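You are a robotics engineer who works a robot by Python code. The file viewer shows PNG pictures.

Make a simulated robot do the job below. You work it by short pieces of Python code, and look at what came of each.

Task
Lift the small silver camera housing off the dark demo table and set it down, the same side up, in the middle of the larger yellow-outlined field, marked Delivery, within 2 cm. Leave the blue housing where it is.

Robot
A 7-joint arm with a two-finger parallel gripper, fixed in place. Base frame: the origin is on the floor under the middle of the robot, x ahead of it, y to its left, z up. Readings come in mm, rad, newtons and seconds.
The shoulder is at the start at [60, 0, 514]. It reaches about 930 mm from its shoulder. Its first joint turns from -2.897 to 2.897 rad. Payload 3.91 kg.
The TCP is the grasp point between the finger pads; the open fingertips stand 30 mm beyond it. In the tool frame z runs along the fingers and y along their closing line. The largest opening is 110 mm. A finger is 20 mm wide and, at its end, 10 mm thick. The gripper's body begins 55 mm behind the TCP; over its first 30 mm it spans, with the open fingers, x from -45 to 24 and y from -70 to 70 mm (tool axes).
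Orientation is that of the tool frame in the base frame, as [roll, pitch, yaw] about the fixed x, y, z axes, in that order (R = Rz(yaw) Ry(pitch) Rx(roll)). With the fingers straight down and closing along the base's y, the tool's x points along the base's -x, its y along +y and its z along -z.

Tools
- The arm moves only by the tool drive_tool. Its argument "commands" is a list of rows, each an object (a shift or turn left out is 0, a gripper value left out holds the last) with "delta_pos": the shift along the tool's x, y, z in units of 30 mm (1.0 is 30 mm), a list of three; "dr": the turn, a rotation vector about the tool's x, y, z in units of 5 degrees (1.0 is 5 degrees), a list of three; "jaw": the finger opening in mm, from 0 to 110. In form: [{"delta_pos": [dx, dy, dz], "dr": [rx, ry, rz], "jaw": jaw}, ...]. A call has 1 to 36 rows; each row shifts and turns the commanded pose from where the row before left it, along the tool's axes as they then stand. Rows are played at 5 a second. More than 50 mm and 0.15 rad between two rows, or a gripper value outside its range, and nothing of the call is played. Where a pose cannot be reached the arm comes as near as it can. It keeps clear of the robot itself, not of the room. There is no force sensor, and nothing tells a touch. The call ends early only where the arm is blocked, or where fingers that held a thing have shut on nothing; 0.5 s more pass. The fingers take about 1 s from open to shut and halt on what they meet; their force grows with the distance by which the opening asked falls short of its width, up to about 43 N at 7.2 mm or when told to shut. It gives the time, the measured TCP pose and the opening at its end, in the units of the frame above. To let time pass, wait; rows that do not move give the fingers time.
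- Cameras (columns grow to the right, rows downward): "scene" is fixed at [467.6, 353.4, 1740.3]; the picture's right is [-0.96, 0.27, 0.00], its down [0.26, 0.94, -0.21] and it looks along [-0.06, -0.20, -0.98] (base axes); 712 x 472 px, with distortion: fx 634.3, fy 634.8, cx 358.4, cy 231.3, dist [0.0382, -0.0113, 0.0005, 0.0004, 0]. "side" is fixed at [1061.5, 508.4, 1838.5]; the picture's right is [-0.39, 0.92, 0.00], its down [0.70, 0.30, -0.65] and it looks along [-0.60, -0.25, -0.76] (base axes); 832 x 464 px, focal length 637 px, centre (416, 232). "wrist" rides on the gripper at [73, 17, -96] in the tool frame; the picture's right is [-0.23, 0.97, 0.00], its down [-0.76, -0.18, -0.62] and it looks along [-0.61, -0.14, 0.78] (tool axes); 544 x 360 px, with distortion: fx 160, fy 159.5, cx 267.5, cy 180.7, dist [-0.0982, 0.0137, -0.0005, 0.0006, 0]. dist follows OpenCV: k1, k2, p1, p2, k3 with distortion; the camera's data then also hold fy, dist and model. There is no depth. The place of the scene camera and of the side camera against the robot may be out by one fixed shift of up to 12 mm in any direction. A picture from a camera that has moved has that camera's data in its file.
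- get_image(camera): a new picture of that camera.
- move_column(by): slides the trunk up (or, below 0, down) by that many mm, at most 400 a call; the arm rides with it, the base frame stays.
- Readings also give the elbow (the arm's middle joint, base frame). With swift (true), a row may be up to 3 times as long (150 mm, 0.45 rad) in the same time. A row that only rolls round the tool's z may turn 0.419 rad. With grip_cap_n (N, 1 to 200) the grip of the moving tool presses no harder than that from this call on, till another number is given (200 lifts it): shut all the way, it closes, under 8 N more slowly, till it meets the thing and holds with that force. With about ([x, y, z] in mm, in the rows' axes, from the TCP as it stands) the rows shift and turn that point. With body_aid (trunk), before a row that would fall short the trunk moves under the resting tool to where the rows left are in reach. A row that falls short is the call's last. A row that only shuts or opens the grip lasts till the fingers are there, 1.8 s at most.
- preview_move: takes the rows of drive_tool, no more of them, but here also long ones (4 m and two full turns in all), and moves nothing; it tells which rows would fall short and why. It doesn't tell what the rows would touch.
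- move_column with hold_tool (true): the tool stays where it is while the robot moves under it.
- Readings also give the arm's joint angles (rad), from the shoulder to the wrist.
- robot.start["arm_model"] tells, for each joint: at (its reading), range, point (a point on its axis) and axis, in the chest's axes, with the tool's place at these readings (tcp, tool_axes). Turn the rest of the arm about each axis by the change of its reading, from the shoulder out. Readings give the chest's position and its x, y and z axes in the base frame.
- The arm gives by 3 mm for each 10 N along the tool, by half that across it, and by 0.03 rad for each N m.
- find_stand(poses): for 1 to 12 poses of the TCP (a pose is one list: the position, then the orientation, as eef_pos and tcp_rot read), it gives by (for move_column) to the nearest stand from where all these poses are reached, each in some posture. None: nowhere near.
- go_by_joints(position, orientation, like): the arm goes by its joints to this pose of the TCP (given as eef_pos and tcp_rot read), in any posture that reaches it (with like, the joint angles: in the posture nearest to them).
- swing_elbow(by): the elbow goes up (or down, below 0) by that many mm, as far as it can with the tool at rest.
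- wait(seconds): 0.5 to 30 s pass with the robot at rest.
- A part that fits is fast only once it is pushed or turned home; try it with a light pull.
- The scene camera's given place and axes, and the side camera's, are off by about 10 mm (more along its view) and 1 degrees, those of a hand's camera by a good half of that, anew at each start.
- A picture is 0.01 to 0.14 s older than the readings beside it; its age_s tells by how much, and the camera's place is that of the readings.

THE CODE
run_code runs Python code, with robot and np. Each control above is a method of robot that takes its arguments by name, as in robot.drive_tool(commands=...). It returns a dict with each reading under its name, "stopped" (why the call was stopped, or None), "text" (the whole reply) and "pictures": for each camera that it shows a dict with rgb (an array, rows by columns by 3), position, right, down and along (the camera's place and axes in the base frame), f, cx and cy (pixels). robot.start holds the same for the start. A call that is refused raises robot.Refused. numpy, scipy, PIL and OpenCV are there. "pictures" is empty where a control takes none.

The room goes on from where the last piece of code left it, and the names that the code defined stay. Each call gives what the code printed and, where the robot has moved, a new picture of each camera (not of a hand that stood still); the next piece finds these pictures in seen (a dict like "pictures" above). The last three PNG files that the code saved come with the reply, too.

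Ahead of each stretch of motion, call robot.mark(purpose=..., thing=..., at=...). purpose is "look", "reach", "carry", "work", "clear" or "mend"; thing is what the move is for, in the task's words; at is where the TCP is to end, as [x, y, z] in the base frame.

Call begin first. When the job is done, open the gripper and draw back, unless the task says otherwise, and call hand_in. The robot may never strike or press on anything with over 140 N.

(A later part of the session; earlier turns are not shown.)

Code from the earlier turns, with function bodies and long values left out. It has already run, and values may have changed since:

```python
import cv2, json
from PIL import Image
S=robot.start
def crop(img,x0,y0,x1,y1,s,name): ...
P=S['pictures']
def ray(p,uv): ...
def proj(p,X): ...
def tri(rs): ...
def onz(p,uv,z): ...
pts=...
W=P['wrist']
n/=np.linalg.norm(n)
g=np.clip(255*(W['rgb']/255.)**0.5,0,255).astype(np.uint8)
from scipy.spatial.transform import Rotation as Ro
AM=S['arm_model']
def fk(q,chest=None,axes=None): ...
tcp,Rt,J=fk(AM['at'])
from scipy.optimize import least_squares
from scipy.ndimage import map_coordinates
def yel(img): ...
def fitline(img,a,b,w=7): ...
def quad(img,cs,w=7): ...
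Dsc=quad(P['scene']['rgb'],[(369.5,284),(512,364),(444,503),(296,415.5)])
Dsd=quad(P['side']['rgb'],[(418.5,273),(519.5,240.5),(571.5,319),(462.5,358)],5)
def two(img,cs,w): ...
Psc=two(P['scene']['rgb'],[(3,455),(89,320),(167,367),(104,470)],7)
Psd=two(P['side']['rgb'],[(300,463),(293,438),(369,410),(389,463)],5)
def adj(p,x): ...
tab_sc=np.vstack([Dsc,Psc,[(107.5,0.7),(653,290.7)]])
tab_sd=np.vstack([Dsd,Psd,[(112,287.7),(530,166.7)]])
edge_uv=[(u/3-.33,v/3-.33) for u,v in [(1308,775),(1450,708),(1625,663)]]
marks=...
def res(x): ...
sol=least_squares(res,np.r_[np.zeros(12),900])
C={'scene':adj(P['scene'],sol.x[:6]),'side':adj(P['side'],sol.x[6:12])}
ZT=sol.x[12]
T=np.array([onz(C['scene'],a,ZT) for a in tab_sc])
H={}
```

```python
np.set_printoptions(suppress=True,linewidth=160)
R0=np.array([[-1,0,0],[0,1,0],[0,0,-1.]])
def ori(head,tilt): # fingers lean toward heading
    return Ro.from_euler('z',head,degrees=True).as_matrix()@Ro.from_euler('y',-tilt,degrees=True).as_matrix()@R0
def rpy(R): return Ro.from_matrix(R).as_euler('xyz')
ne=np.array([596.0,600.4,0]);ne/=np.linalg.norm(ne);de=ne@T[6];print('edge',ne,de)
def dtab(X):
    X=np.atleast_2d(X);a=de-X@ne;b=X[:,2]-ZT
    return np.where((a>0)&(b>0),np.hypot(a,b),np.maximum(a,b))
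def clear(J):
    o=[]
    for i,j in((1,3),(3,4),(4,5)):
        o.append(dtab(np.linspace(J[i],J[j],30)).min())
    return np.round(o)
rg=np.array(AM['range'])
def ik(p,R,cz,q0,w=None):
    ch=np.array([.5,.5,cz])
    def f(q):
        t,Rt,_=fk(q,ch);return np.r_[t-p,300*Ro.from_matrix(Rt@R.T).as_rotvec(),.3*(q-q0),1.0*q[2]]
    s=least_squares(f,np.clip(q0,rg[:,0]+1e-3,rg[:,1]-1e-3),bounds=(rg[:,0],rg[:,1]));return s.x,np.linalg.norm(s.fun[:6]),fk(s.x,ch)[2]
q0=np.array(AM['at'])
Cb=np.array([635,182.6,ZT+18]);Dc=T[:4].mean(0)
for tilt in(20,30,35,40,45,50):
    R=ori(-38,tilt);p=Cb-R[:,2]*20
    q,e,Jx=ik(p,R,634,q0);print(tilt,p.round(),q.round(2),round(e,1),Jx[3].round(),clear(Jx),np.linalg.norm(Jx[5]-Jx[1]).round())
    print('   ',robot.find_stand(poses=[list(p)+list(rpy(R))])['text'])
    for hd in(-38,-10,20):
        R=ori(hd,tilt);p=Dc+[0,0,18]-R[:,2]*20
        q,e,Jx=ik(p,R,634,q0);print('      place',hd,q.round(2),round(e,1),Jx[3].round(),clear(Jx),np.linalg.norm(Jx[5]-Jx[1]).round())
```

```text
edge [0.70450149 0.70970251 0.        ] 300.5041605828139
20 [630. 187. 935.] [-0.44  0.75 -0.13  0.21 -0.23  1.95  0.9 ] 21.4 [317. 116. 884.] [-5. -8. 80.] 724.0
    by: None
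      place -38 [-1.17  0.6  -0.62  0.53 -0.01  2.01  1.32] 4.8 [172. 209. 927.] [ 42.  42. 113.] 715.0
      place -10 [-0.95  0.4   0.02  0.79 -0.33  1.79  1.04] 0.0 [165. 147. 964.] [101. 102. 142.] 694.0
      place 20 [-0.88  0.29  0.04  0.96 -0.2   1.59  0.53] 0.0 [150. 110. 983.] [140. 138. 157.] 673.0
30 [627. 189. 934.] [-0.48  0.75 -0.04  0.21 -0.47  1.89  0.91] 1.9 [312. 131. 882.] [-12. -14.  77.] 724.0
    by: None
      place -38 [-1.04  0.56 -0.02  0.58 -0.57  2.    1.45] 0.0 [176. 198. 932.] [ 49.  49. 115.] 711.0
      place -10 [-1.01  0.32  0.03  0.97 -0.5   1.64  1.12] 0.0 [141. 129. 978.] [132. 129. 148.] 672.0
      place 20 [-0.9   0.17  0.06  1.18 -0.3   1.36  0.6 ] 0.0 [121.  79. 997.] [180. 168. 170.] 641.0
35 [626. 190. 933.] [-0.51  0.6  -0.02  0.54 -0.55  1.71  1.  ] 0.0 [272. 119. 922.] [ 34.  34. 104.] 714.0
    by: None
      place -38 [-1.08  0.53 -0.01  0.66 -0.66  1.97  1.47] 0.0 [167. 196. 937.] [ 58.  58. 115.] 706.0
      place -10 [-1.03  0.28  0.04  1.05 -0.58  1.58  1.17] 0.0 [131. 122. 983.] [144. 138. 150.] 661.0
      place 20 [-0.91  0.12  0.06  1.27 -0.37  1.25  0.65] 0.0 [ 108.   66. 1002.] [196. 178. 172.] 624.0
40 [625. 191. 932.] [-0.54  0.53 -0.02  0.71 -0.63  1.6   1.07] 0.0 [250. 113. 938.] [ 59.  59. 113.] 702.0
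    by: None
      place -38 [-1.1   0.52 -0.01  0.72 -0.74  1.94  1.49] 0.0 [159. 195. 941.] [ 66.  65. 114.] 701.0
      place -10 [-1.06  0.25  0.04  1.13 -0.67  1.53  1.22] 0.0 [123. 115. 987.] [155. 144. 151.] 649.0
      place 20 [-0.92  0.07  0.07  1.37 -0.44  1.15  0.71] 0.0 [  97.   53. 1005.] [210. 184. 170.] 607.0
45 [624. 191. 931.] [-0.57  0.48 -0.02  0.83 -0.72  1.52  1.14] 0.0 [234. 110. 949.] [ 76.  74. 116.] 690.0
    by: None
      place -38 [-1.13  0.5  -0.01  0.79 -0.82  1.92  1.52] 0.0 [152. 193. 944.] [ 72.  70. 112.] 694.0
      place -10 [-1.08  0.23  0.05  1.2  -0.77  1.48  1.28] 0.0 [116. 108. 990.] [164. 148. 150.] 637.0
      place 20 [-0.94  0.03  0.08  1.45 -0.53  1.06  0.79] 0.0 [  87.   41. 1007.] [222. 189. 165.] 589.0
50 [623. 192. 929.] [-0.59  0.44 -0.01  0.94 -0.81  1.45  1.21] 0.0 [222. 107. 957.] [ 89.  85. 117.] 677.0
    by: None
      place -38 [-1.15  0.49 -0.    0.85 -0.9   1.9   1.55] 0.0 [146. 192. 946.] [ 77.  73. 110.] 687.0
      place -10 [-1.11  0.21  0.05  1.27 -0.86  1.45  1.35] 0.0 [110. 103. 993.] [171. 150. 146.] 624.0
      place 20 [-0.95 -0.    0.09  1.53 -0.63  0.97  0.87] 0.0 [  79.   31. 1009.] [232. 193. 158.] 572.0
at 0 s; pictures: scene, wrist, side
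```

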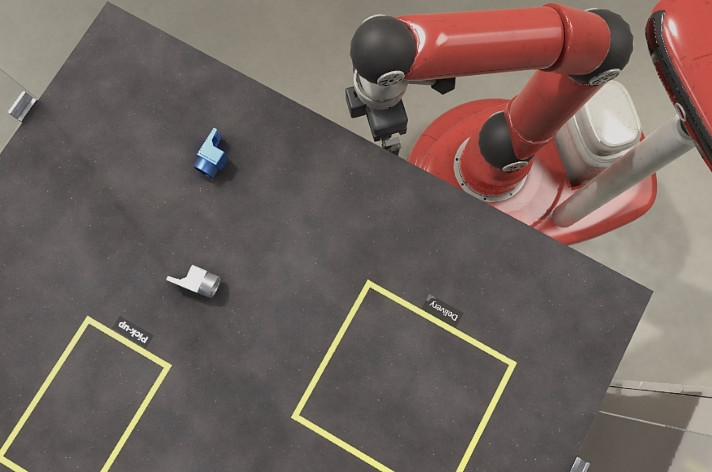

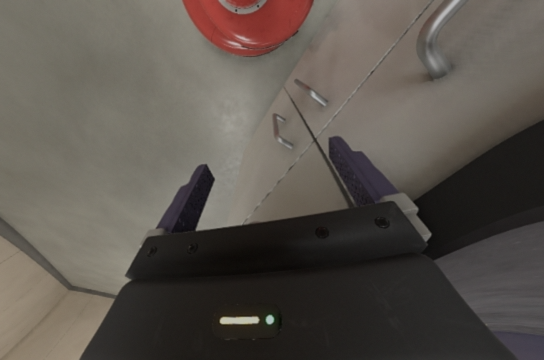

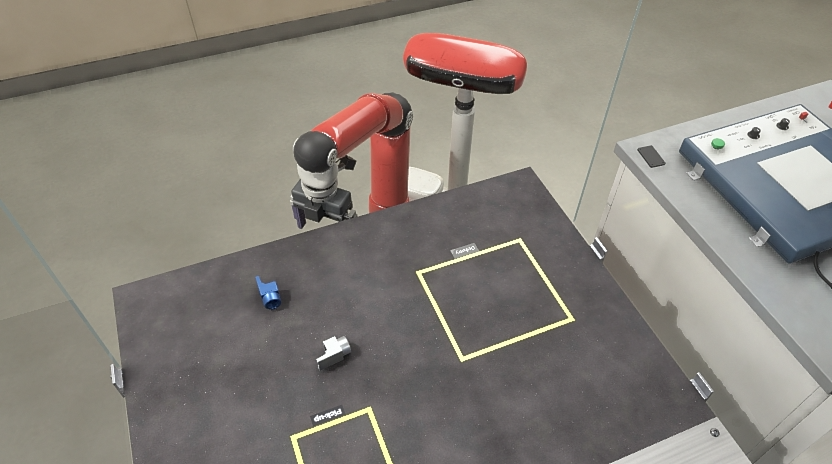

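```python
def rows_from(p0,Rs0,poses,jaws=None):
    rows=[];p=np.array(p0,float);R=Rs0
    for i,(p1,R1) in enumerate(poses):
        r={'delta_pos':[float(a) for a in R.T@(p1-p)/30],'dr':[float(a) for a in np.degrees(Ro.from_matrix(R.T@R1).as_rotvec())/5]}
        if jaws is not None and jaws[i] is not None:r['jaw']=float(jaws[i])
        rows.append(r);p,R=np.array(p1,float),R1
    return rows
p0=np.array(S['eef_pos']);Rs=Ro.from_euler('xyz',S['tcp_rot']).as_matrix()
for tilt in(45,50,55,60,65,70):
    R=ori(-38,tilt);p=Cb-R[:,2]*20
    q,e,Jx=ik(p,R,634,q0);print(tilt,p.round(),q.round(2),round(e,1),Jx[3].round(),clear(Jx),np.linalg.norm(Jx[5]-Jx[1]).round())
    print('   ',robot.find_stand(poses=[[float(a) for a in list(p)+list(rpy(R))]]))
    for dz in(0,120):
        r=robot.preview_move(commands=rows_from(p0,Rs,[(p-[0,0,dz],R)]));print('   ',dz,r['text'])
```

```text
45 [624. 191. 931.] [-0.57  0.48 -0.02  0.83 -0.72  1.52  1.14] 0.0 [234. 110. 949.] [ 76.  74. 116.] 690.0
    {'stopped': None, 'text': 'by: None', 'by': None, 'pictures': {}}
    0 would fall short: row 1 (row 1: joint 6 at its end (1 is at the shoulder); short by 76.0 mm and 0.209 rad; the last pose is in reach with the trunk moved by 100.0 mm; with body_aid the robot looks for a place from which the rows are in reach)
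    120 every row is in reach
50 [623. 192. 929.] [-0.59  0.44 -0.01  0.94 -0.81  1.45  1.21] 0.0 [222. 107. 957.] [ 89.  85. 117.] 677.0
    {'stopped': None, 'text': 'by: None', 'by': None, 'pictures': {}}
    0 would fall short: row 1 (row 1: the arm is stretched; short by 56.0 mm and 0.175 rad; the last pose is in reach with the trunk moved by 50.0 mm; with body_aid the robot looks for a place from which the rows are in reach)
    120 every row is in reach
55 [622. 193. 928.] [-0.61  0.41 -0.01  1.03 -0.91  1.4   1.28] 0.0 [212. 105. 962.] [ 99.  92. 116.] 664.0
    {'stopped': None, 'text': 'by: 100.0', 'by': 100.0, 'pictures': {}}
    0 would fall short: row 1 (row 1: the arm is stretched; short by 34.0 mm and 0.105 rad; the last pose is in reach with the trunk moved by 50.0 mm; with body_aid the robot looks for a place from which the rows are in reach)
    120 every row is in reach
60 [621. 193. 926.] [-0.62  0.39 -0.    1.11 -1.01  1.36  1.36] 0.0 [204. 103. 966.] [106.  96. 114.] 652.0
    {'stopped': None, 'text': 'by: 100.0', 'by': 100.0, 'pictures': {}}
    0 would fall short: row 1 (row 1: the arm is stretched; short by 10.0 mm and 0.035 rad; the last pose is in reach with the trunk moved by 100.0 mm; with body_aid the robot looks for a place from which the rows are in reach)
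    120 every row is in reach
65 [621. 194. 925.] [-0.64  0.37  0.    1.19 -1.12  1.33  1.44] 0.0 [198. 102. 969.] [111.  97. 110.] 639.0
    {'stopped': None, 'text': 'by: 100.0', 'by': 100.0, 'pictures': {}}
    0 every row is in reach
    120 every row is in reach
70 [620. 194. 923.] [-0.65  0.36  0.01  1.26 -1.22  1.32  1.53] 0.0 [193. 101. 971.] [115.  96.  95.] 627.0
    {'stopped': None, 'text': 'by: 100.0', 'by': 100.0, 'pictures': {}}
    0 every row is in reach
    120 every row is in reach
at 0 s; pictures: scene, wrist, side
```

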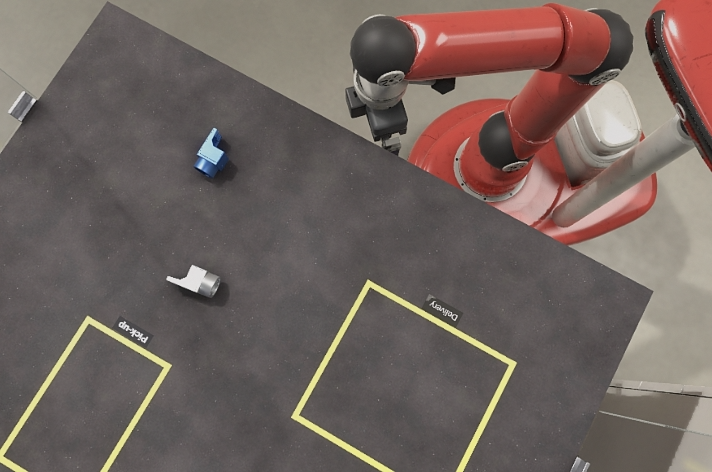

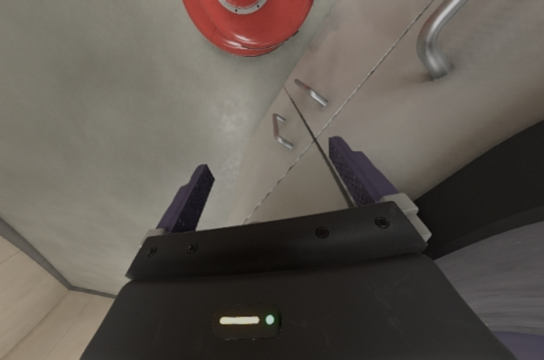

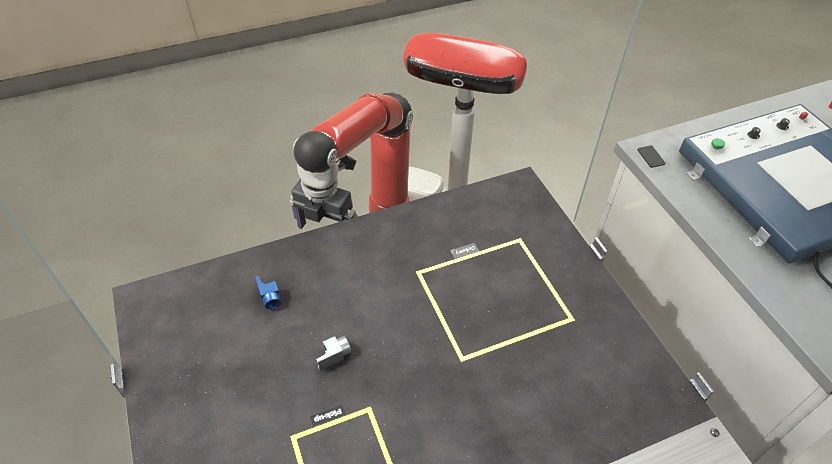

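```python
robot.mark(purpose="reach",thing="small silver camera housing",at=[338,-1,952])
r=robot.move_column(by=121);print(r['text'])
```

```text
time_s: 2.0
eef_pos: [338.4, -0.5, 952.1]
tcp_rot: [-3.14, -0.002, -3.14]
finger_gap: 109.9
joint angles: [0.061, -0.201, 0.042, 1.442, 0.007, 1.899, -0.017]
elbow: [24.2, 4.2, 1012.0]
trunk travel left (down, up): [-190.0, 0.0]
chest position: [-0.5, 1.0, 635.1]
chest axes: [[1.0, 0.0, -0.0005], [0.0, 1.0, -0.0011], [0.0005, 0.0011, 1.0]]
at 2 s; pictures: scene, wrist, side
```

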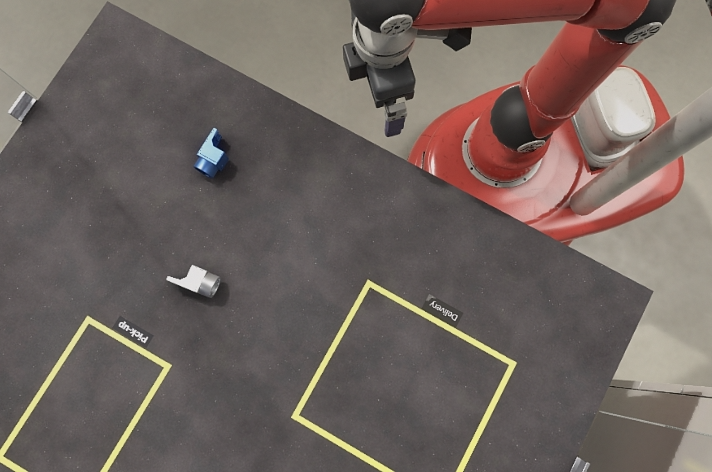

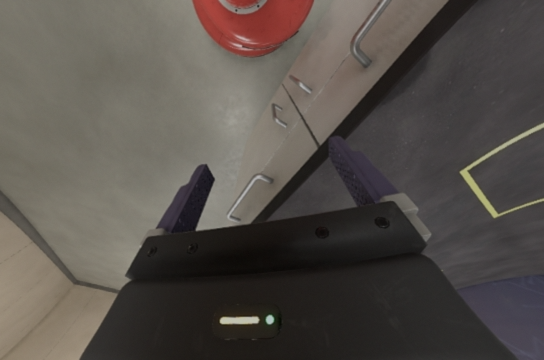

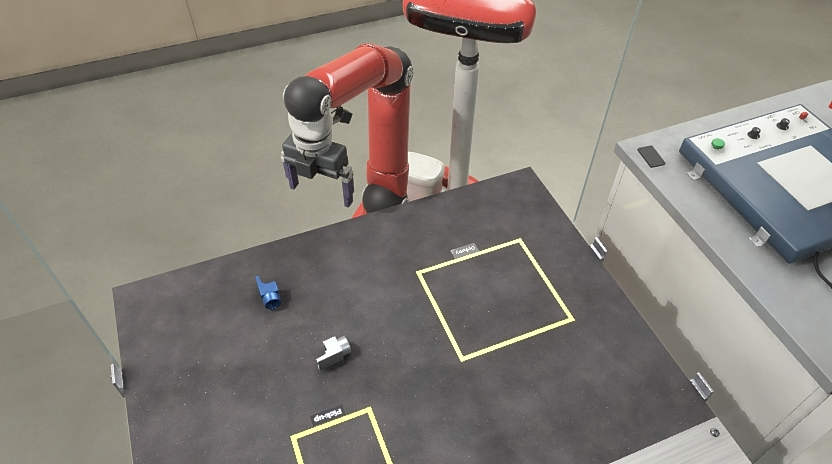

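```python
P1={k:dict(v) for k,v in seen.items()};r1=r
W1=P1['wrist'];print(proj(W1,T[[0,3]]).round(1))
im=cv2.resize(W1['rgb'],None,fx=3,fy=3,interpolation=cv2.INTER_CUBIC);im=np.clip(255*(im/255.)**.6,0,255).astype(np.uint8)
for X in list(np.linspace(T[6],T[7],40))+list(np.linspace(T[0],T[3],10))+list(np.linspace(T[0],T[1],10)):
    u=proj(W1,X)[0]*3+1;cv2.circle(im,(int(u[0]),int(u[1])),3,(255,0,0),-1)
Image.fromarray(im).save('a.png')
def cur(r): return np.array(r['eef_pos']),Ro.from_euler('xyz',r['tcp_rot']).as_matrix()
def dik(q,p,R,ch):
    q=np.array(q,float)
    for _ in range(40):
        t,Rt,_j=fk(q,ch);e=np.r_[p-t,300*Ro.from_matrix(R@Rt.T).as_rotvec()]
        if np.linalg.norm(e)<.1:break
        Jc=[]
        for i in range(7):
            d=q.copy();d[i]+=1e-4;t2,R2,_k=fk(d,ch);Jc.append(np.r_[t2-t,300*Ro.from_matrix(R2@Rt.T).as_rotvec()]/1e-4)
        q=q+.4*np.linalg.pinv(np.array(Jc).T)@e
    return q,fk(q,ch)[2]
handpts=np.array([[sx*10,sy*65,30] for sx in(-1,1) for sy in(-1,1)]+[[x,y,-55] for x in(-45,24) for y in(-70,70)]+[[85,17,-86],[102,20,-106]])
def sim(r,poses):
    q=r['joint angles'];ch=np.array(r['chest position'])
    for p,R in poses:
        q,Jx=dik(q,p,R,ch);print(p.round(),q.round(2),Jx[3].round(),clear(Jx),'hand low',((handpts@R.T+p)[:,2].min()-ZT).round(),'ext',np.linalg.norm(Jx[5]-Jx[1]).round())
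def bez(c,s):
    c=[np.array(a,float) for a in c]
    while len(c)>1:c=[(1-s)*a+s*b for a,b in zip(c,c[1:])]
    return c[0]
def ease(t):return .5*t+.5*t*t*(3-2*t)
Rg=ori(-38,50);pg=Cb-Rg[:,2]*20+[0,0,1];pre=pg-Rg[:,2]*70;print(pg,pre)
p0,Rs=cur(r)
N=15;poses=[]
for i in range(1,N+1):
    s=ease(i/N);poses.append((bez([p0,p0+[30,50,50],pre+[-80,-30,25],pre],s),ori(-38*s,50*s)))
sim(r,poses+[(pre+(pg-pre)*k/3,Rg) for k in(1,2,3)])
rows=rows_from(p0,Rs,poses,[max(66,110-4*(i+1)) for i in range(N)]);print(robot.preview_move(commands=rows)['text'])
```

```text
[[464.9 171. ]
 [498.9 216.5]]
Traceback (most recent call last):
  File "code9", line 6, in <module>
    u=proj(W1,X)[0]*3+1;cv2.circle(im,(int(u[0]),int(u[1])),3,(255,0,0),-1)
                        ~~~~~~~~~~^^^^^^^^^^^^^^^^^^^^^^^^^^^^^^^^^^^^^^^^^
cv2.error: OpenCV(4.12.0) :-1: error: (-5:Bad argument) in function 'circle'
> Overload resolution failed:
>  - Can't parse 'center'. Sequence item with index 0 has a wrong type
>  - Can't parse 'center'. Sequence item with index 0 has a wrong type
at 2 s; pictures: none, as the robot has not moved
```

```python
def overlay(p,Xs,name,s=3,box=None,gam=.7):
    im=cv2.resize(p['rgb'],None,fx=s,fy=s,interpolation=cv2.INTER_CUBIC);im=np.clip(255*(im/255.)**gam,0,255).astype(np.uint8)
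    for X in Xs:
        u=(proj(p,X)[0]+.5)*s-.5
        if np.abs(u).max()<2e4:cv2.circle(im,(int(round(u[0])),int(round(u[1]))),3,(255,0,0),-1)
    if box: im=im[box[1]*s:box[3]*s,box[0]*s:box[2]*s]
    Image.fromarray(im).save(name)
overlay(W1,list(np.linspace(T[6],T[7],40))+list(np.linspace(T[0],T[3],10))+list(np.linspace(T[0],T[1],10)),'a.png')
def cur(r): return np.array(r['eef_pos']),Ro.from_euler('xyz',r['tcp_rot']).as_matrix()
def dik(q,p,R,ch):
    q=np.array(q,float)
    for _ in range(40):
        t,Rt,_j=fk(q,ch);e=np.r_[p-t,300*Ro.from_matrix(R@Rt.T).as_rotvec()]
        if np.linalg.norm(e)<.1:break
        Jc=[]
        for i in range(7):
            d=q.copy();d[i]+=1e-4;t2,R2,_k=fk(d,ch);Jc.append(np.r_[t2-t,300*Ro.from_matrix(R2@Rt.T).as_rotvec()]/1e-4)
        q=q+.4*np.linalg.pinv(np.array(Jc).T)@e
    return q,fk(q,ch)[2]
handpts=np.array([[sx*10,sy*65,30] for sx in(-1,1) for sy in(-1,1)]+[[x,y,-55] for x in(-45,24) for y in(-70,70)]+[[85,17,-86],[102,20,-106]])
def sim(r,poses):
    q=r['joint angles'];ch=np.array(r['chest position'])
    for p,R in poses:
        q,Jx=dik(q,p,R,ch);print(p.round(),q.round(2),Jx[3].round(),clear(Jx),'hand low',((handpts@R.T+p)[:,2].min()-ZT).round(),'ext',np.linalg.norm(Jx[5]-Jx[1]).round())
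def bez(c,s):
    c=[np.array(a,float) for a in c]
    while len(c)>1:c=[(1-s)*a+s*b for a,b in zip(c,c[1:])]
    return c[0]
def ease(t):return .5*t+.5*t*t*(3-2*t)
Rg=ori(-38,50);pg=Cb-Rg[:,2]*20+[0,0,1];pre=pg-Rg[:,2]*70;print(pg,pre)
p0,Rs=cur(r)
N=15;poses=[]
for i in range(1,N+1):
    s=ease(i/N);poses.append((bez([p0,p0+[30,50,50],pre+[-80,-30,25],pre],s),ori(-38*s,50*s)))
sim(r,poses+[(pre+(pg-pre)*k/3,Rg) for k in(1,2,3)])
rows=rows_from(p0,Rs,poses,[max(66,110-4*(i+1)) for i in range(N)]);print(robot.preview_move(commands=rows)['text'])
```

```text
[622.92697482 192.03248104 930.34155959] [580.6713867  225.04616468 975.33669227]
[342.   6. 958.] [ 0.06 -0.2   0.06  1.42  0.01  1.88  0.03] [  23.    5. 1010.] [258. 284. 263.] hand low 29.0 ext 595.0
[349.  15. 964.] [ 0.05 -0.2   0.08  1.4   0.01  1.86  0.09] [  24.    6. 1010.] [258. 284. 265.] hand low 35.0 ext 600.0
[359.  28. 971.] [ 0.05 -0.19  0.12  1.38 -0.    1.82  0.17] [  26.    7. 1010.] [258. 282. 265.] hand low 42.0 ext 605.0
[372.  44. 978.] [ 0.04 -0.17  0.16  1.35 -0.02  1.78  0.27] [  32.    8. 1011.] [258. 278. 263.] hand low 48.0 ext 611.0
[388.  64. 984.] [ 0.02 -0.15  0.22  1.31 -0.07  1.74  0.38] [  41.    9. 1011.] [258. 271. 257.] hand low 54.0 ext 617.0
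[407.  85. 988.] [ 0.   -0.11  0.29  1.27 -0.14  1.69  0.5 ] [  54.   11. 1011.] [256. 261. 249.] hand low 58.0 ext 624.0
[429. 108. 991.] [-0.03 -0.06  0.36  1.23 -0.23  1.65  0.64] [  73.   14. 1011.] [245. 247. 239.] hand low 61.0 ext 633.0
[453. 131. 992.] [-0.08  0.01  0.42  1.18 -0.36  1.63  0.78] [  96.   19. 1009.] [230. 230. 226.] hand low 63.0 ext 641.0
[476. 153. 992.] [-0.14  0.09  0.46  1.12 -0.49  1.63  0.9 ] [ 123.   27. 1005.] [211. 209. 210.] hand low 63.0 ext 651.0
[500. 173. 991.] [-0.22  0.17  0.49  1.05 -0.63  1.64  1.01] [149.  38. 999.] [187. 185. 192.] hand low 62.0 ext 661.0
[522. 190. 988.] [-0.29  0.25  0.49  0.99 -0.76  1.65  1.09] [174.  53. 990.] [162. 160. 174.] hand low 60.0 ext 671.0
[541. 204. 985.] [-0.36  0.32  0.47  0.92 -0.87  1.67  1.15] [194.  69. 980.] [137. 136. 157.] hand low 58.0 ext 679.0
[558. 214. 982.] [-0.41  0.38  0.45  0.86 -0.96  1.69  1.18] [210.  85. 970.] [114. 113. 145.] hand low 55.0 ext 686.0
[571. 221. 978.] [-0.45  0.44  0.43  0.81 -1.02  1.7   1.21] [222.  98. 960.] [ 95.  95. 135.] hand low 52.0 ext 692.0
[581. 225. 975.] [-0.48  0.47  0.41  0.77 -1.07  1.7   1.22] [231. 107. 953.] [ 81.  81. 127.] hand low 50.0 ext 696.0
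[595. 214. 960.] [-0.44  0.46  0.41  0.84 -1.05  1.65  1.24] [233.  98. 955.] [ 86.  85. 124.] hand low 35.0 ext 689.0
[609. 203. 945.] [-0.4   0.46  0.41  0.89 -1.03  1.59  1.26] [236.  90. 955.] [ 89.  86. 120.] hand low 20.0 ext 683.0
[623. 192. 930.] [-0.36  0.46  0.4   0.93 -1.02  1.54  1.27] [239.  84. 955.] [ 91.  86. 116.] hand low 5.0 ext 677.0
every row is in reach
at 2 s; pictures: scene, wrist, side, a.png
```

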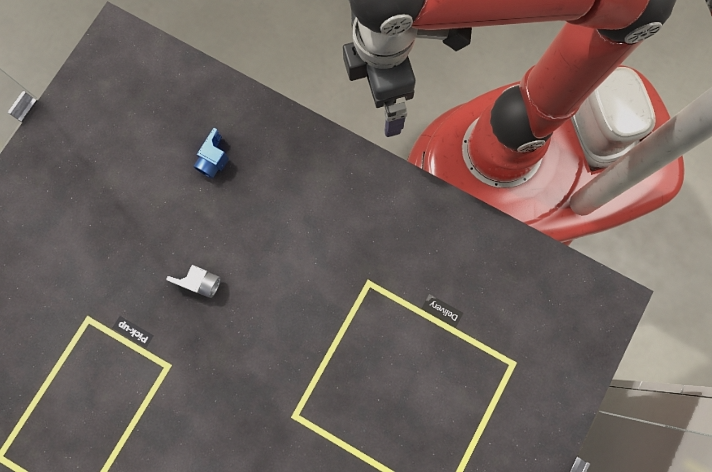

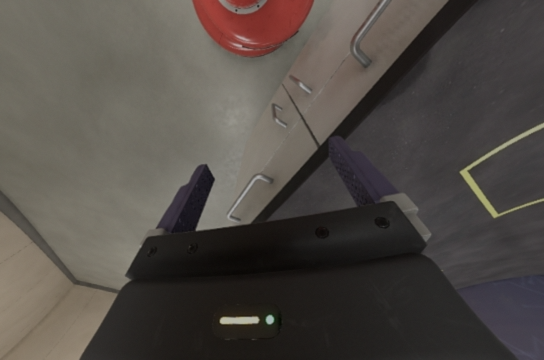

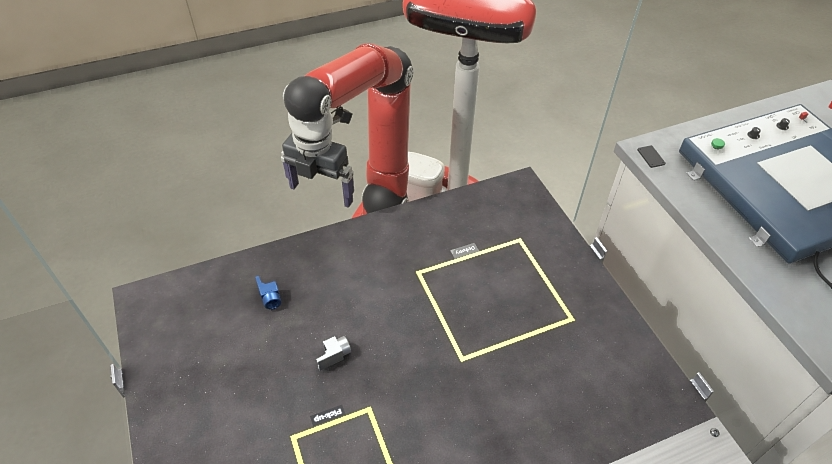

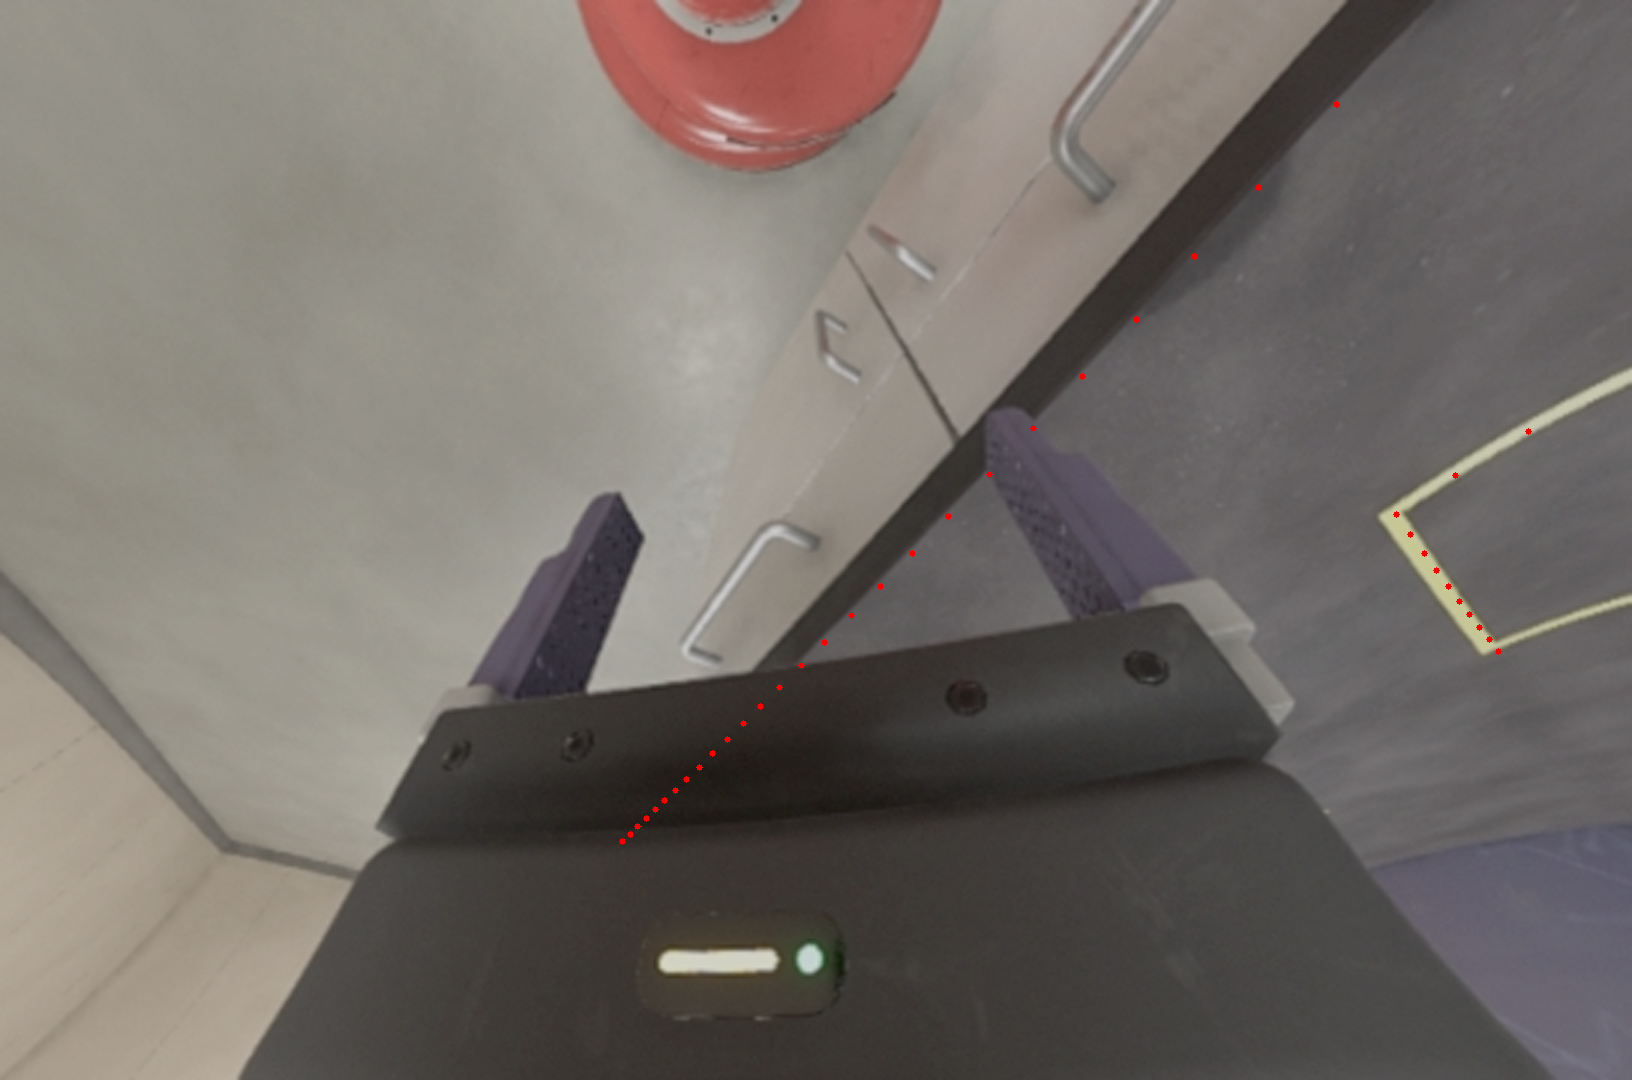

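```python
TILT=52
Rg=ori(-38,TILT);pg=Cb-Rg[:,2]*20+[0,0,1];ax=np.array([np.cos(np.radians(-38)),np.sin(np.radians(-38)),0])
pre=pg-ax*50+[0,0,33]
poses=[]
for i in range(1,N+1):
    s=ease(i/N);poses.append((bez([p0,p0+[30,50,45],pre+[-80,-30,25],pre],s),ori(-38*s,TILT*s)))
rows=rows_from(p0,Rs,poses,[max(66,110-4*(i+1)) for i in range(N)])
pv=robot.preview_move(commands=rows)['text'];print(pv,pre)
if pv.startswith('every'):
    robot.mark(purpose="reach",thing="small silver camera housing",at=[float(a) for a in pre.round(1)])
    r=robot.drive_tool(commands=rows);print(r['text'])
    t,Rt,Jx=fk(r['joint angles'],r['chest position']);print(t,clear(Jx),np.degrees(Ro.from_matrix(cur(r)[1]@Rg.T).as_rotvec()))
```

```text
every row is in reach [583.18024336 223.08603103 962.7990369 ]
time_s: 6.2
eef_pos: [582.1, 222.0, 963.4]
tcp_rot: [3.14, 0.904, 2.478]
finger_gap: 65.9
joint angles: [-0.443, 0.431, 0.433, 0.89, -1.082, 1.651, 1.281]
elbow: [224.5, 94.9, 958.6]
joints allow a turn about the tool's z of: [1.745, -4.189]
trunk travel left (down, up): [-190.0, 0.0]
chest position: [0.5, 1.2, 634.9]
chest axes: [[1.0, 0.0, -0.002], [0.0, 1.0, -0.0026], [0.002, 0.0026, 1.0]]
[581.82364349 220.12285288 965.72079116] [ 97.  94. 129.] [0.170369   0.12654052 0.05074908]
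at 6 s; pictures: scene, wrist, side
```

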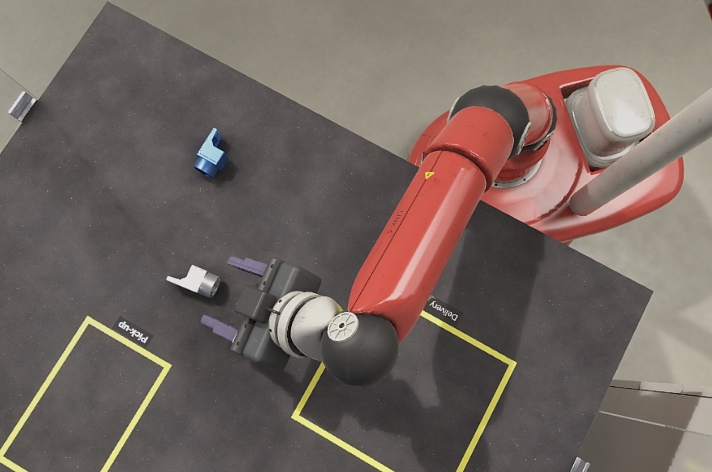

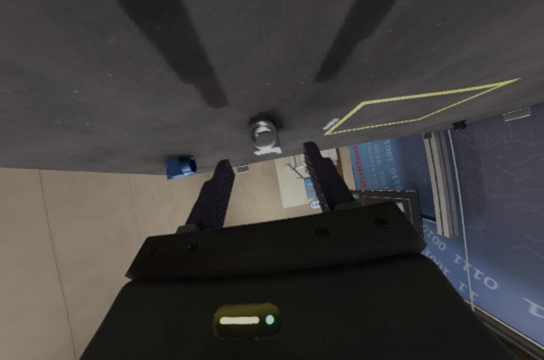

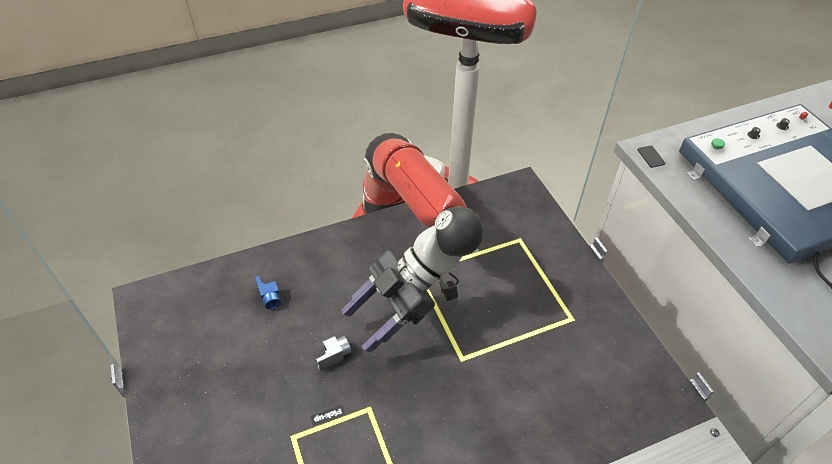

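```python
P2={k:dict(v) for k,v in seen.items()};r2=r
p,R=cur(r);g=r['finger_gap']/2
tips=np.array([[sx*10,sy*g,30] for sx in(-1,1) for sy in(-1,1)])@R.T+p
tipo=np.array([[sx*10,sy*(g+10),30] for sx in(-1,1) for sy in(-1,1)])@R.T+p
Hs=list(H.values());Hb=[np.r_[h[:2],ZT] for h in Hs]
def cal(c,pic): q=dict(C[c]);q['rgb']=pic[c]['rgb'];return q
overlay(cal('scene',P2),list(tips)+list(tipo)+Hs,'a.png',9,(155,240,290,350),1)
overlay(cal('side',P2),list(tips)+list(tipo)+Hs+Hb,'b.png',10,(305,270,425,380),1)
overlay(P2['wrist'],list(tips)+Hs+Hb+list(T[4:6]),'c.png',8,(195,85,375,200))
```

```text
at 6 s; pictures: a.png, b.png, c.png
```

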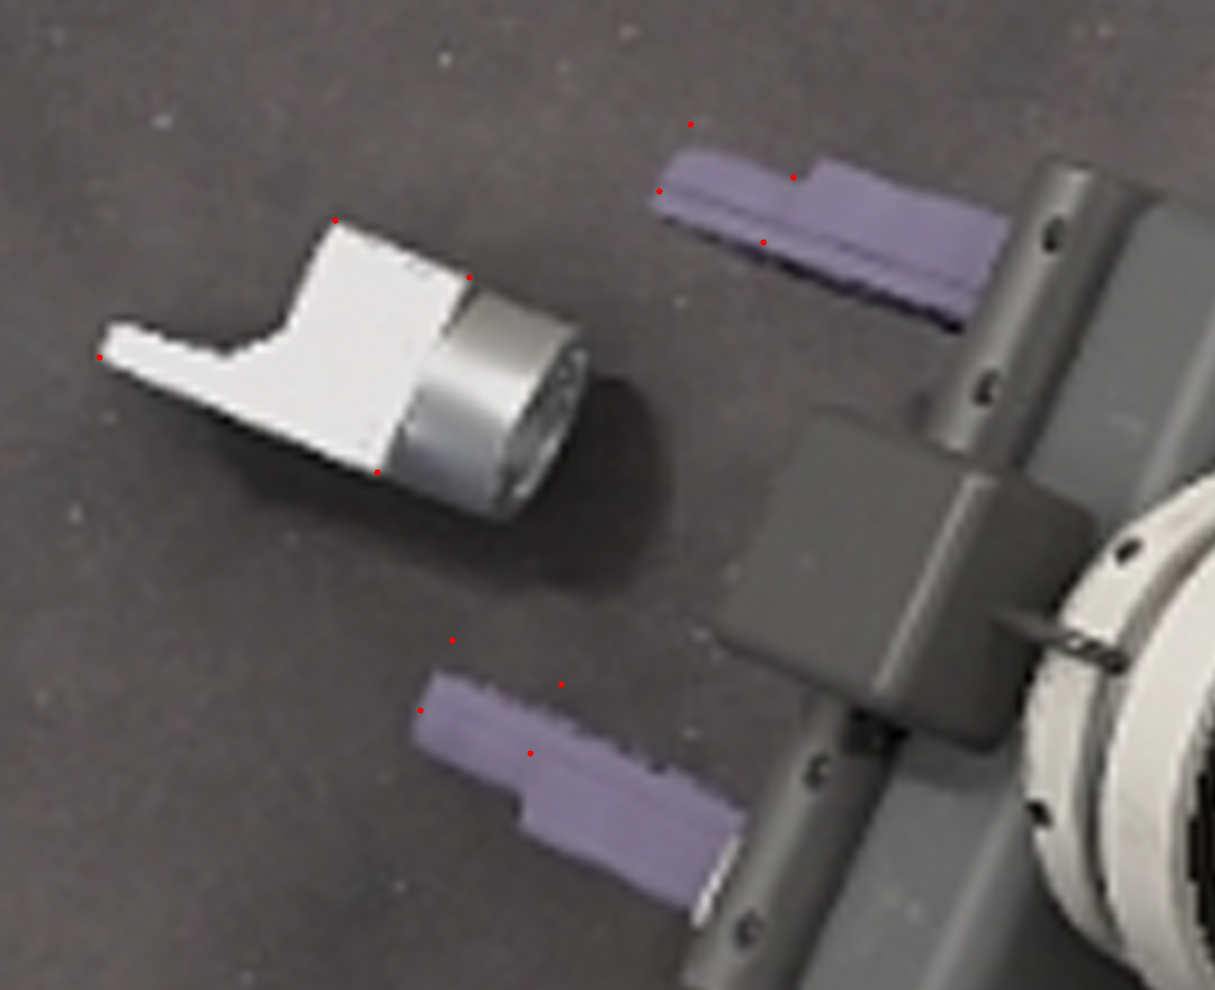

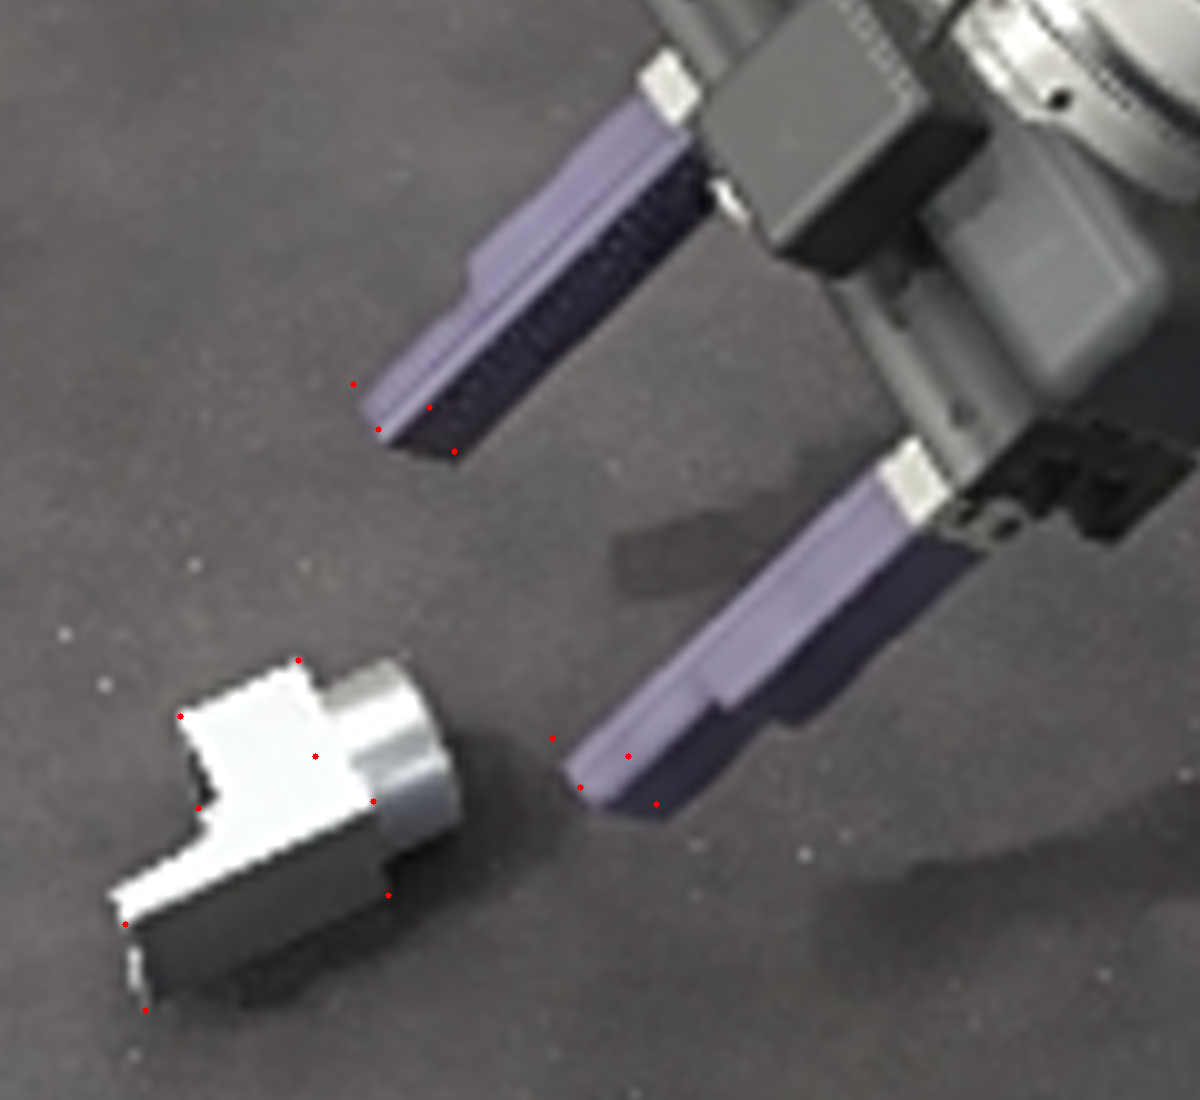

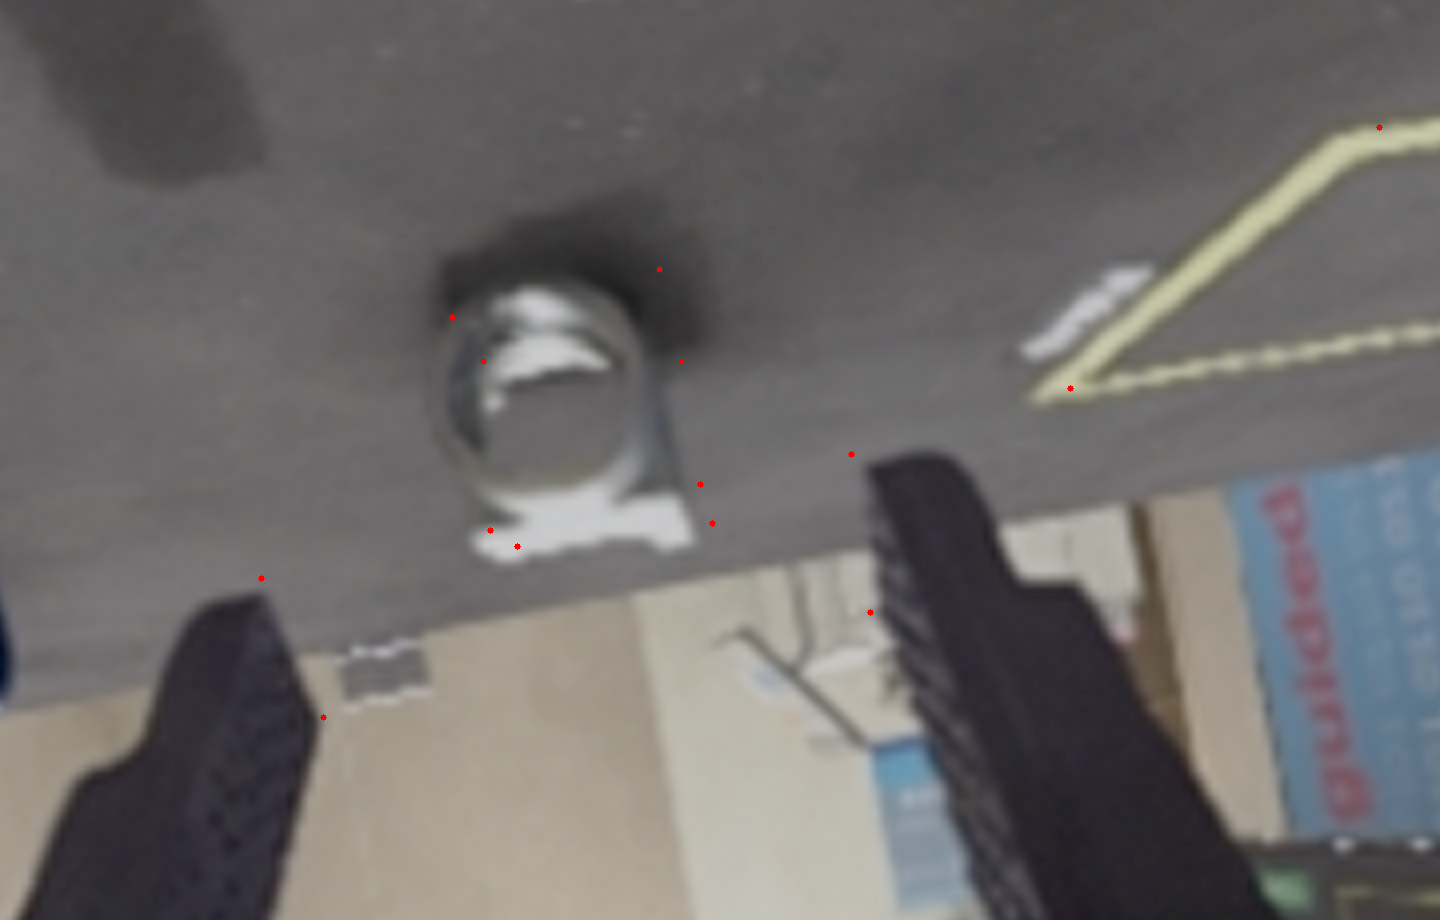

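```python
obs=[((155+648/9-.5,240+210/9-.5),(305+38.5-.5,270+44.7-.5)),((155+438/9-.5,240+670/9-.5),(305+56.3-.5,270+76.6-.5))]
Xo=np.array([tri([ray(C['scene'],a),ray(C['side'],b)])[0] for a,b in obs]);off=tips[:2].mean(0)-Xo.mean(0);print('offset',off.round(1))
assert np.linalg.norm(off)<6
pg2=pg+np.r_[off[:2],max(off[2],0)]
p0,Rs=cur(r)
poses=[(bez([p0,p0+(pg2-p0)*[.6,.6,.45],pg2],s),Rg) for s in(.15,.38,.62,.82,.94,1)]
sim(r,poses[-1:])
rows=rows_from(p0,Rs,poses)
robot.mark(purpose="reach",thing="small silver camera housing",at=[float(a) for a in pg2.round(1)])
r=robot.drive_tool(commands=rows);print(r['text'])
if r['stopped'] is None and np.linalg.norm(cur(r)[0]-pg2)<4:
    r=robot.drive_tool(commands=[{'jaw':0}],grip_cap_n=25);print(r['text'])
```

```text
offset [-2.6 -2.6  1.1]
[620. 190. 931.] [-0.35  0.43  0.42  0.99 -1.06  1.52  1.3 ] [233.  79. 960.] [100.  93. 118.] hand low 6.0 ext 670.0
time_s: 7.9
eef_pos: [621.5, 188.4, 932.1]
tcp_rot: [3.138, 0.91, 2.476]
finger_gap: 65.9
joint angles: [-0.347, 0.428, 0.412, 0.995, -1.054, 1.511, 1.304]
elbow: [230.5, 78.0, 958.8]
joints allow a turn about the tool's z of: [1.745, -4.363]
trunk travel left (down, up): [-190.0, 0.0]
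chest position: [0.6, 1.2, 634.9]
chest axes: [[1.0, 0.0, -0.0022], [0.0, 1.0, -0.0024], [0.0022, 0.0024, 1.0]]
time_s: 10.0
eef_pos: [620.4, 188.1, 931.9]
tcp_rot: [3.139, 0.908, 2.474]
finger_gap: 28.9
joint angles: [-0.346, 0.428, 0.412, 0.991, -1.049, 1.515, 1.3]
elbow: [231.8, 78.7, 962.7]
joints allow a turn about the tool's z of: [1.745, -4.363]
trunk travel left (down, up): [-190.0, 0.0]
chest position: [0.6, 1.1, 634.9]
chest axes: [[1.0, 0.0, -0.0021], [0.0, 1.0, -0.0023], [0.0021, 0.0023, 1.0]]
at 10 s; pictures: scene, wrist, side
```

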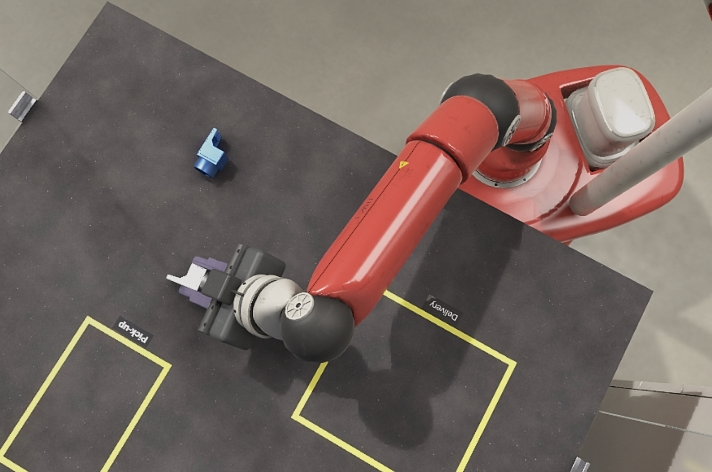

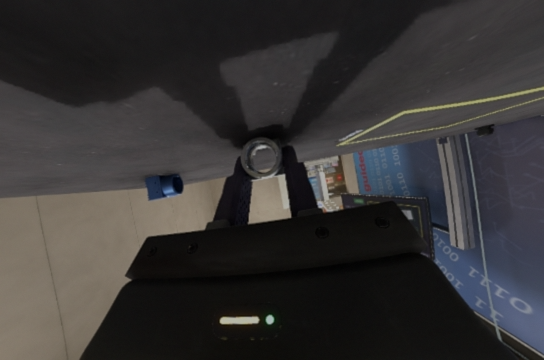

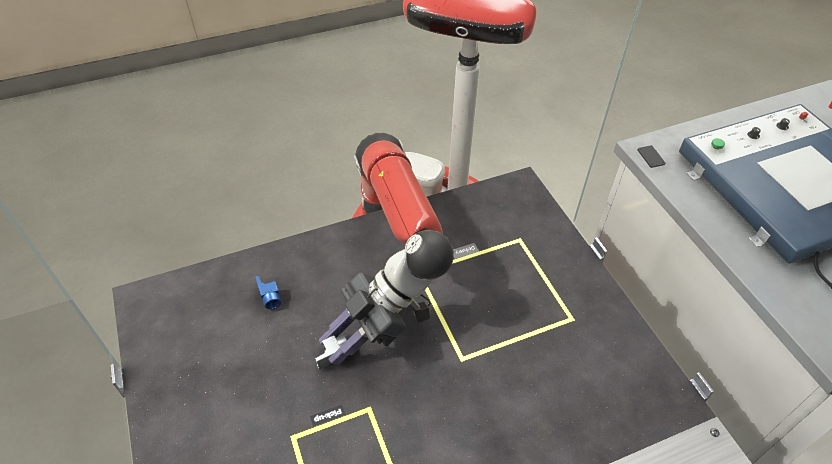

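```python
P3={k:dict(v) for k,v in seen.items()};r3=r
overlay(cal('scene',P3),Hs,'a.png',9,(155,240,290,350),1)
overlay(cal('side',P3),Hs+Hb,'b.png',10,(305,270,445,380),1)
pG,RG=cur(r)
cen=Cb+ax*1.5+off;rel=pG-cen
def Rz(a):return Ro.from_euler('z',a,degrees=True).as_matrix()
YAW=27
pp=np.r_[(Dc+off+Rz(YAW)@rel)[:2],pG[2]];Rp=Rz(YAW)@RG;print(pp)
hov=pp+[0,0,15]
ctrl=[pG,pG+[0,0,45],pG+(pp-pG)*.15+[0,0,80],pG+(pp-pG)*.85+[0,0,85],pp+[0,0,70],hov]
N=18;poses=[]
for i in range(1,N+1):
    s=.75*(i/N)+.25*(3-2*i/N)*(i/N)**2;X=bez(ctrl,s);f=np.linalg.norm((X-pG)[:2])/np.linalg.norm((pp-pG)[:2]);poses.append((X,Rz(YAW*f)@RG))
sim(r,poses)
rows=rows_from(pG,RG,poses);print(robot.preview_move(commands=rows)['text'])
```

```text
[398.13301676 384.86822451 931.9       ]
[620. 189. 942.] [-0.36  0.44  0.41  0.95 -1.06  1.54  1.28] [235.  82. 959.] [ 97.  91. 120.] hand low 17.0 ext 676.0
[617. 191. 952.] [-0.37  0.45  0.41  0.91 -1.06  1.56  1.25] [235.  85. 957.] [ 94.  90. 122.] hand low 27.0 ext 681.0
[612. 196. 962.] [-0.38  0.45  0.42  0.87 -1.06  1.58  1.23] [234.  88. 957.] [ 93.  90. 125.] hand low 37.0 ext 685.0
[603. 204. 971.] [-0.4   0.44  0.42  0.85 -1.07  1.6   1.21] [231.  90. 958.] [ 94.  92. 129.] hand low 46.0 ext 687.0
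[590. 215. 980.] [-0.43  0.43  0.43  0.85 -1.07  1.61  1.19] [224.  92. 961.] [ 98.  97. 133.] hand low 55.0 ext 687.0
[574. 229. 988.] [-0.45  0.41  0.45  0.86 -1.07  1.63  1.19] [215.  94. 965.] [104. 103. 138.] hand low 63.0 ext 686.0
[554. 247. 994.] [-0.48  0.38  0.46  0.88 -1.07  1.64  1.19] [204.  95. 970.] [112. 111. 143.] hand low 69.0 ext 684.0
[532. 266. 999.] [-0.52  0.36  0.48  0.91 -1.07  1.65  1.2 ] [193.  96. 974.] [120. 119. 148.] hand low 74.0 ext 681.0
[ 509.  286. 1002.] [-0.55  0.33  0.5   0.93 -1.06  1.65  1.21] [182.  97. 978.] [127. 126. 152.] hand low 77.0 ext 677.0
[ 486.  307. 1003.] [-0.59  0.32  0.53  0.96 -1.06  1.66  1.22] [172.  99. 981.] [133. 132. 155.] hand low 78.0 ext 674.0
[ 464.  326. 1002.] [-0.63  0.3   0.55  0.99 -1.07  1.67  1.24] [164. 100. 983.] [138. 137. 157.] hand low 77.0 ext 670.0
[445. 344. 999.] [-0.66  0.29  0.57  1.01 -1.07  1.67  1.26] [157. 101. 985.] [142. 140. 158.] hand low 74.0 ext 667.0
[428. 358. 994.] [-0.69  0.28  0.58  1.04 -1.07  1.66  1.28] [151. 102. 986.] [145. 143. 158.] hand low 69.0 ext 663.0
[416. 369. 987.] [-0.7   0.27  0.59  1.07 -1.06  1.65  1.3 ] [147. 102. 987.] [148. 145. 157.] hand low 62.0 ext 658.0
[407. 377. 979.] [-0.71  0.27  0.6   1.11 -1.06  1.64  1.33] [144. 101. 988.] [151. 146. 156.] hand low 54.0 ext 652.0
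[402. 382. 969.] [-0.71  0.26  0.61  1.15 -1.05  1.62  1.36] [141.  99. 989.] [154. 147. 155.] hand low 44.0 ext 645.0
[399. 384. 958.] [-0.71  0.25  0.61  1.2  -1.05  1.6   1.38] [139.  97. 990.] [157. 147. 152.] hand low 33.0 ext 638.0
[398. 385. 947.] [-0.7   0.24  0.61  1.24 -1.04  1.57  1.41] [137.  94. 991.] [160. 147. 149.] hand low 22.0 ext 630.0
every row is in reach
at 10 s; pictures: scene, wrist, side, a.png, b.png
```

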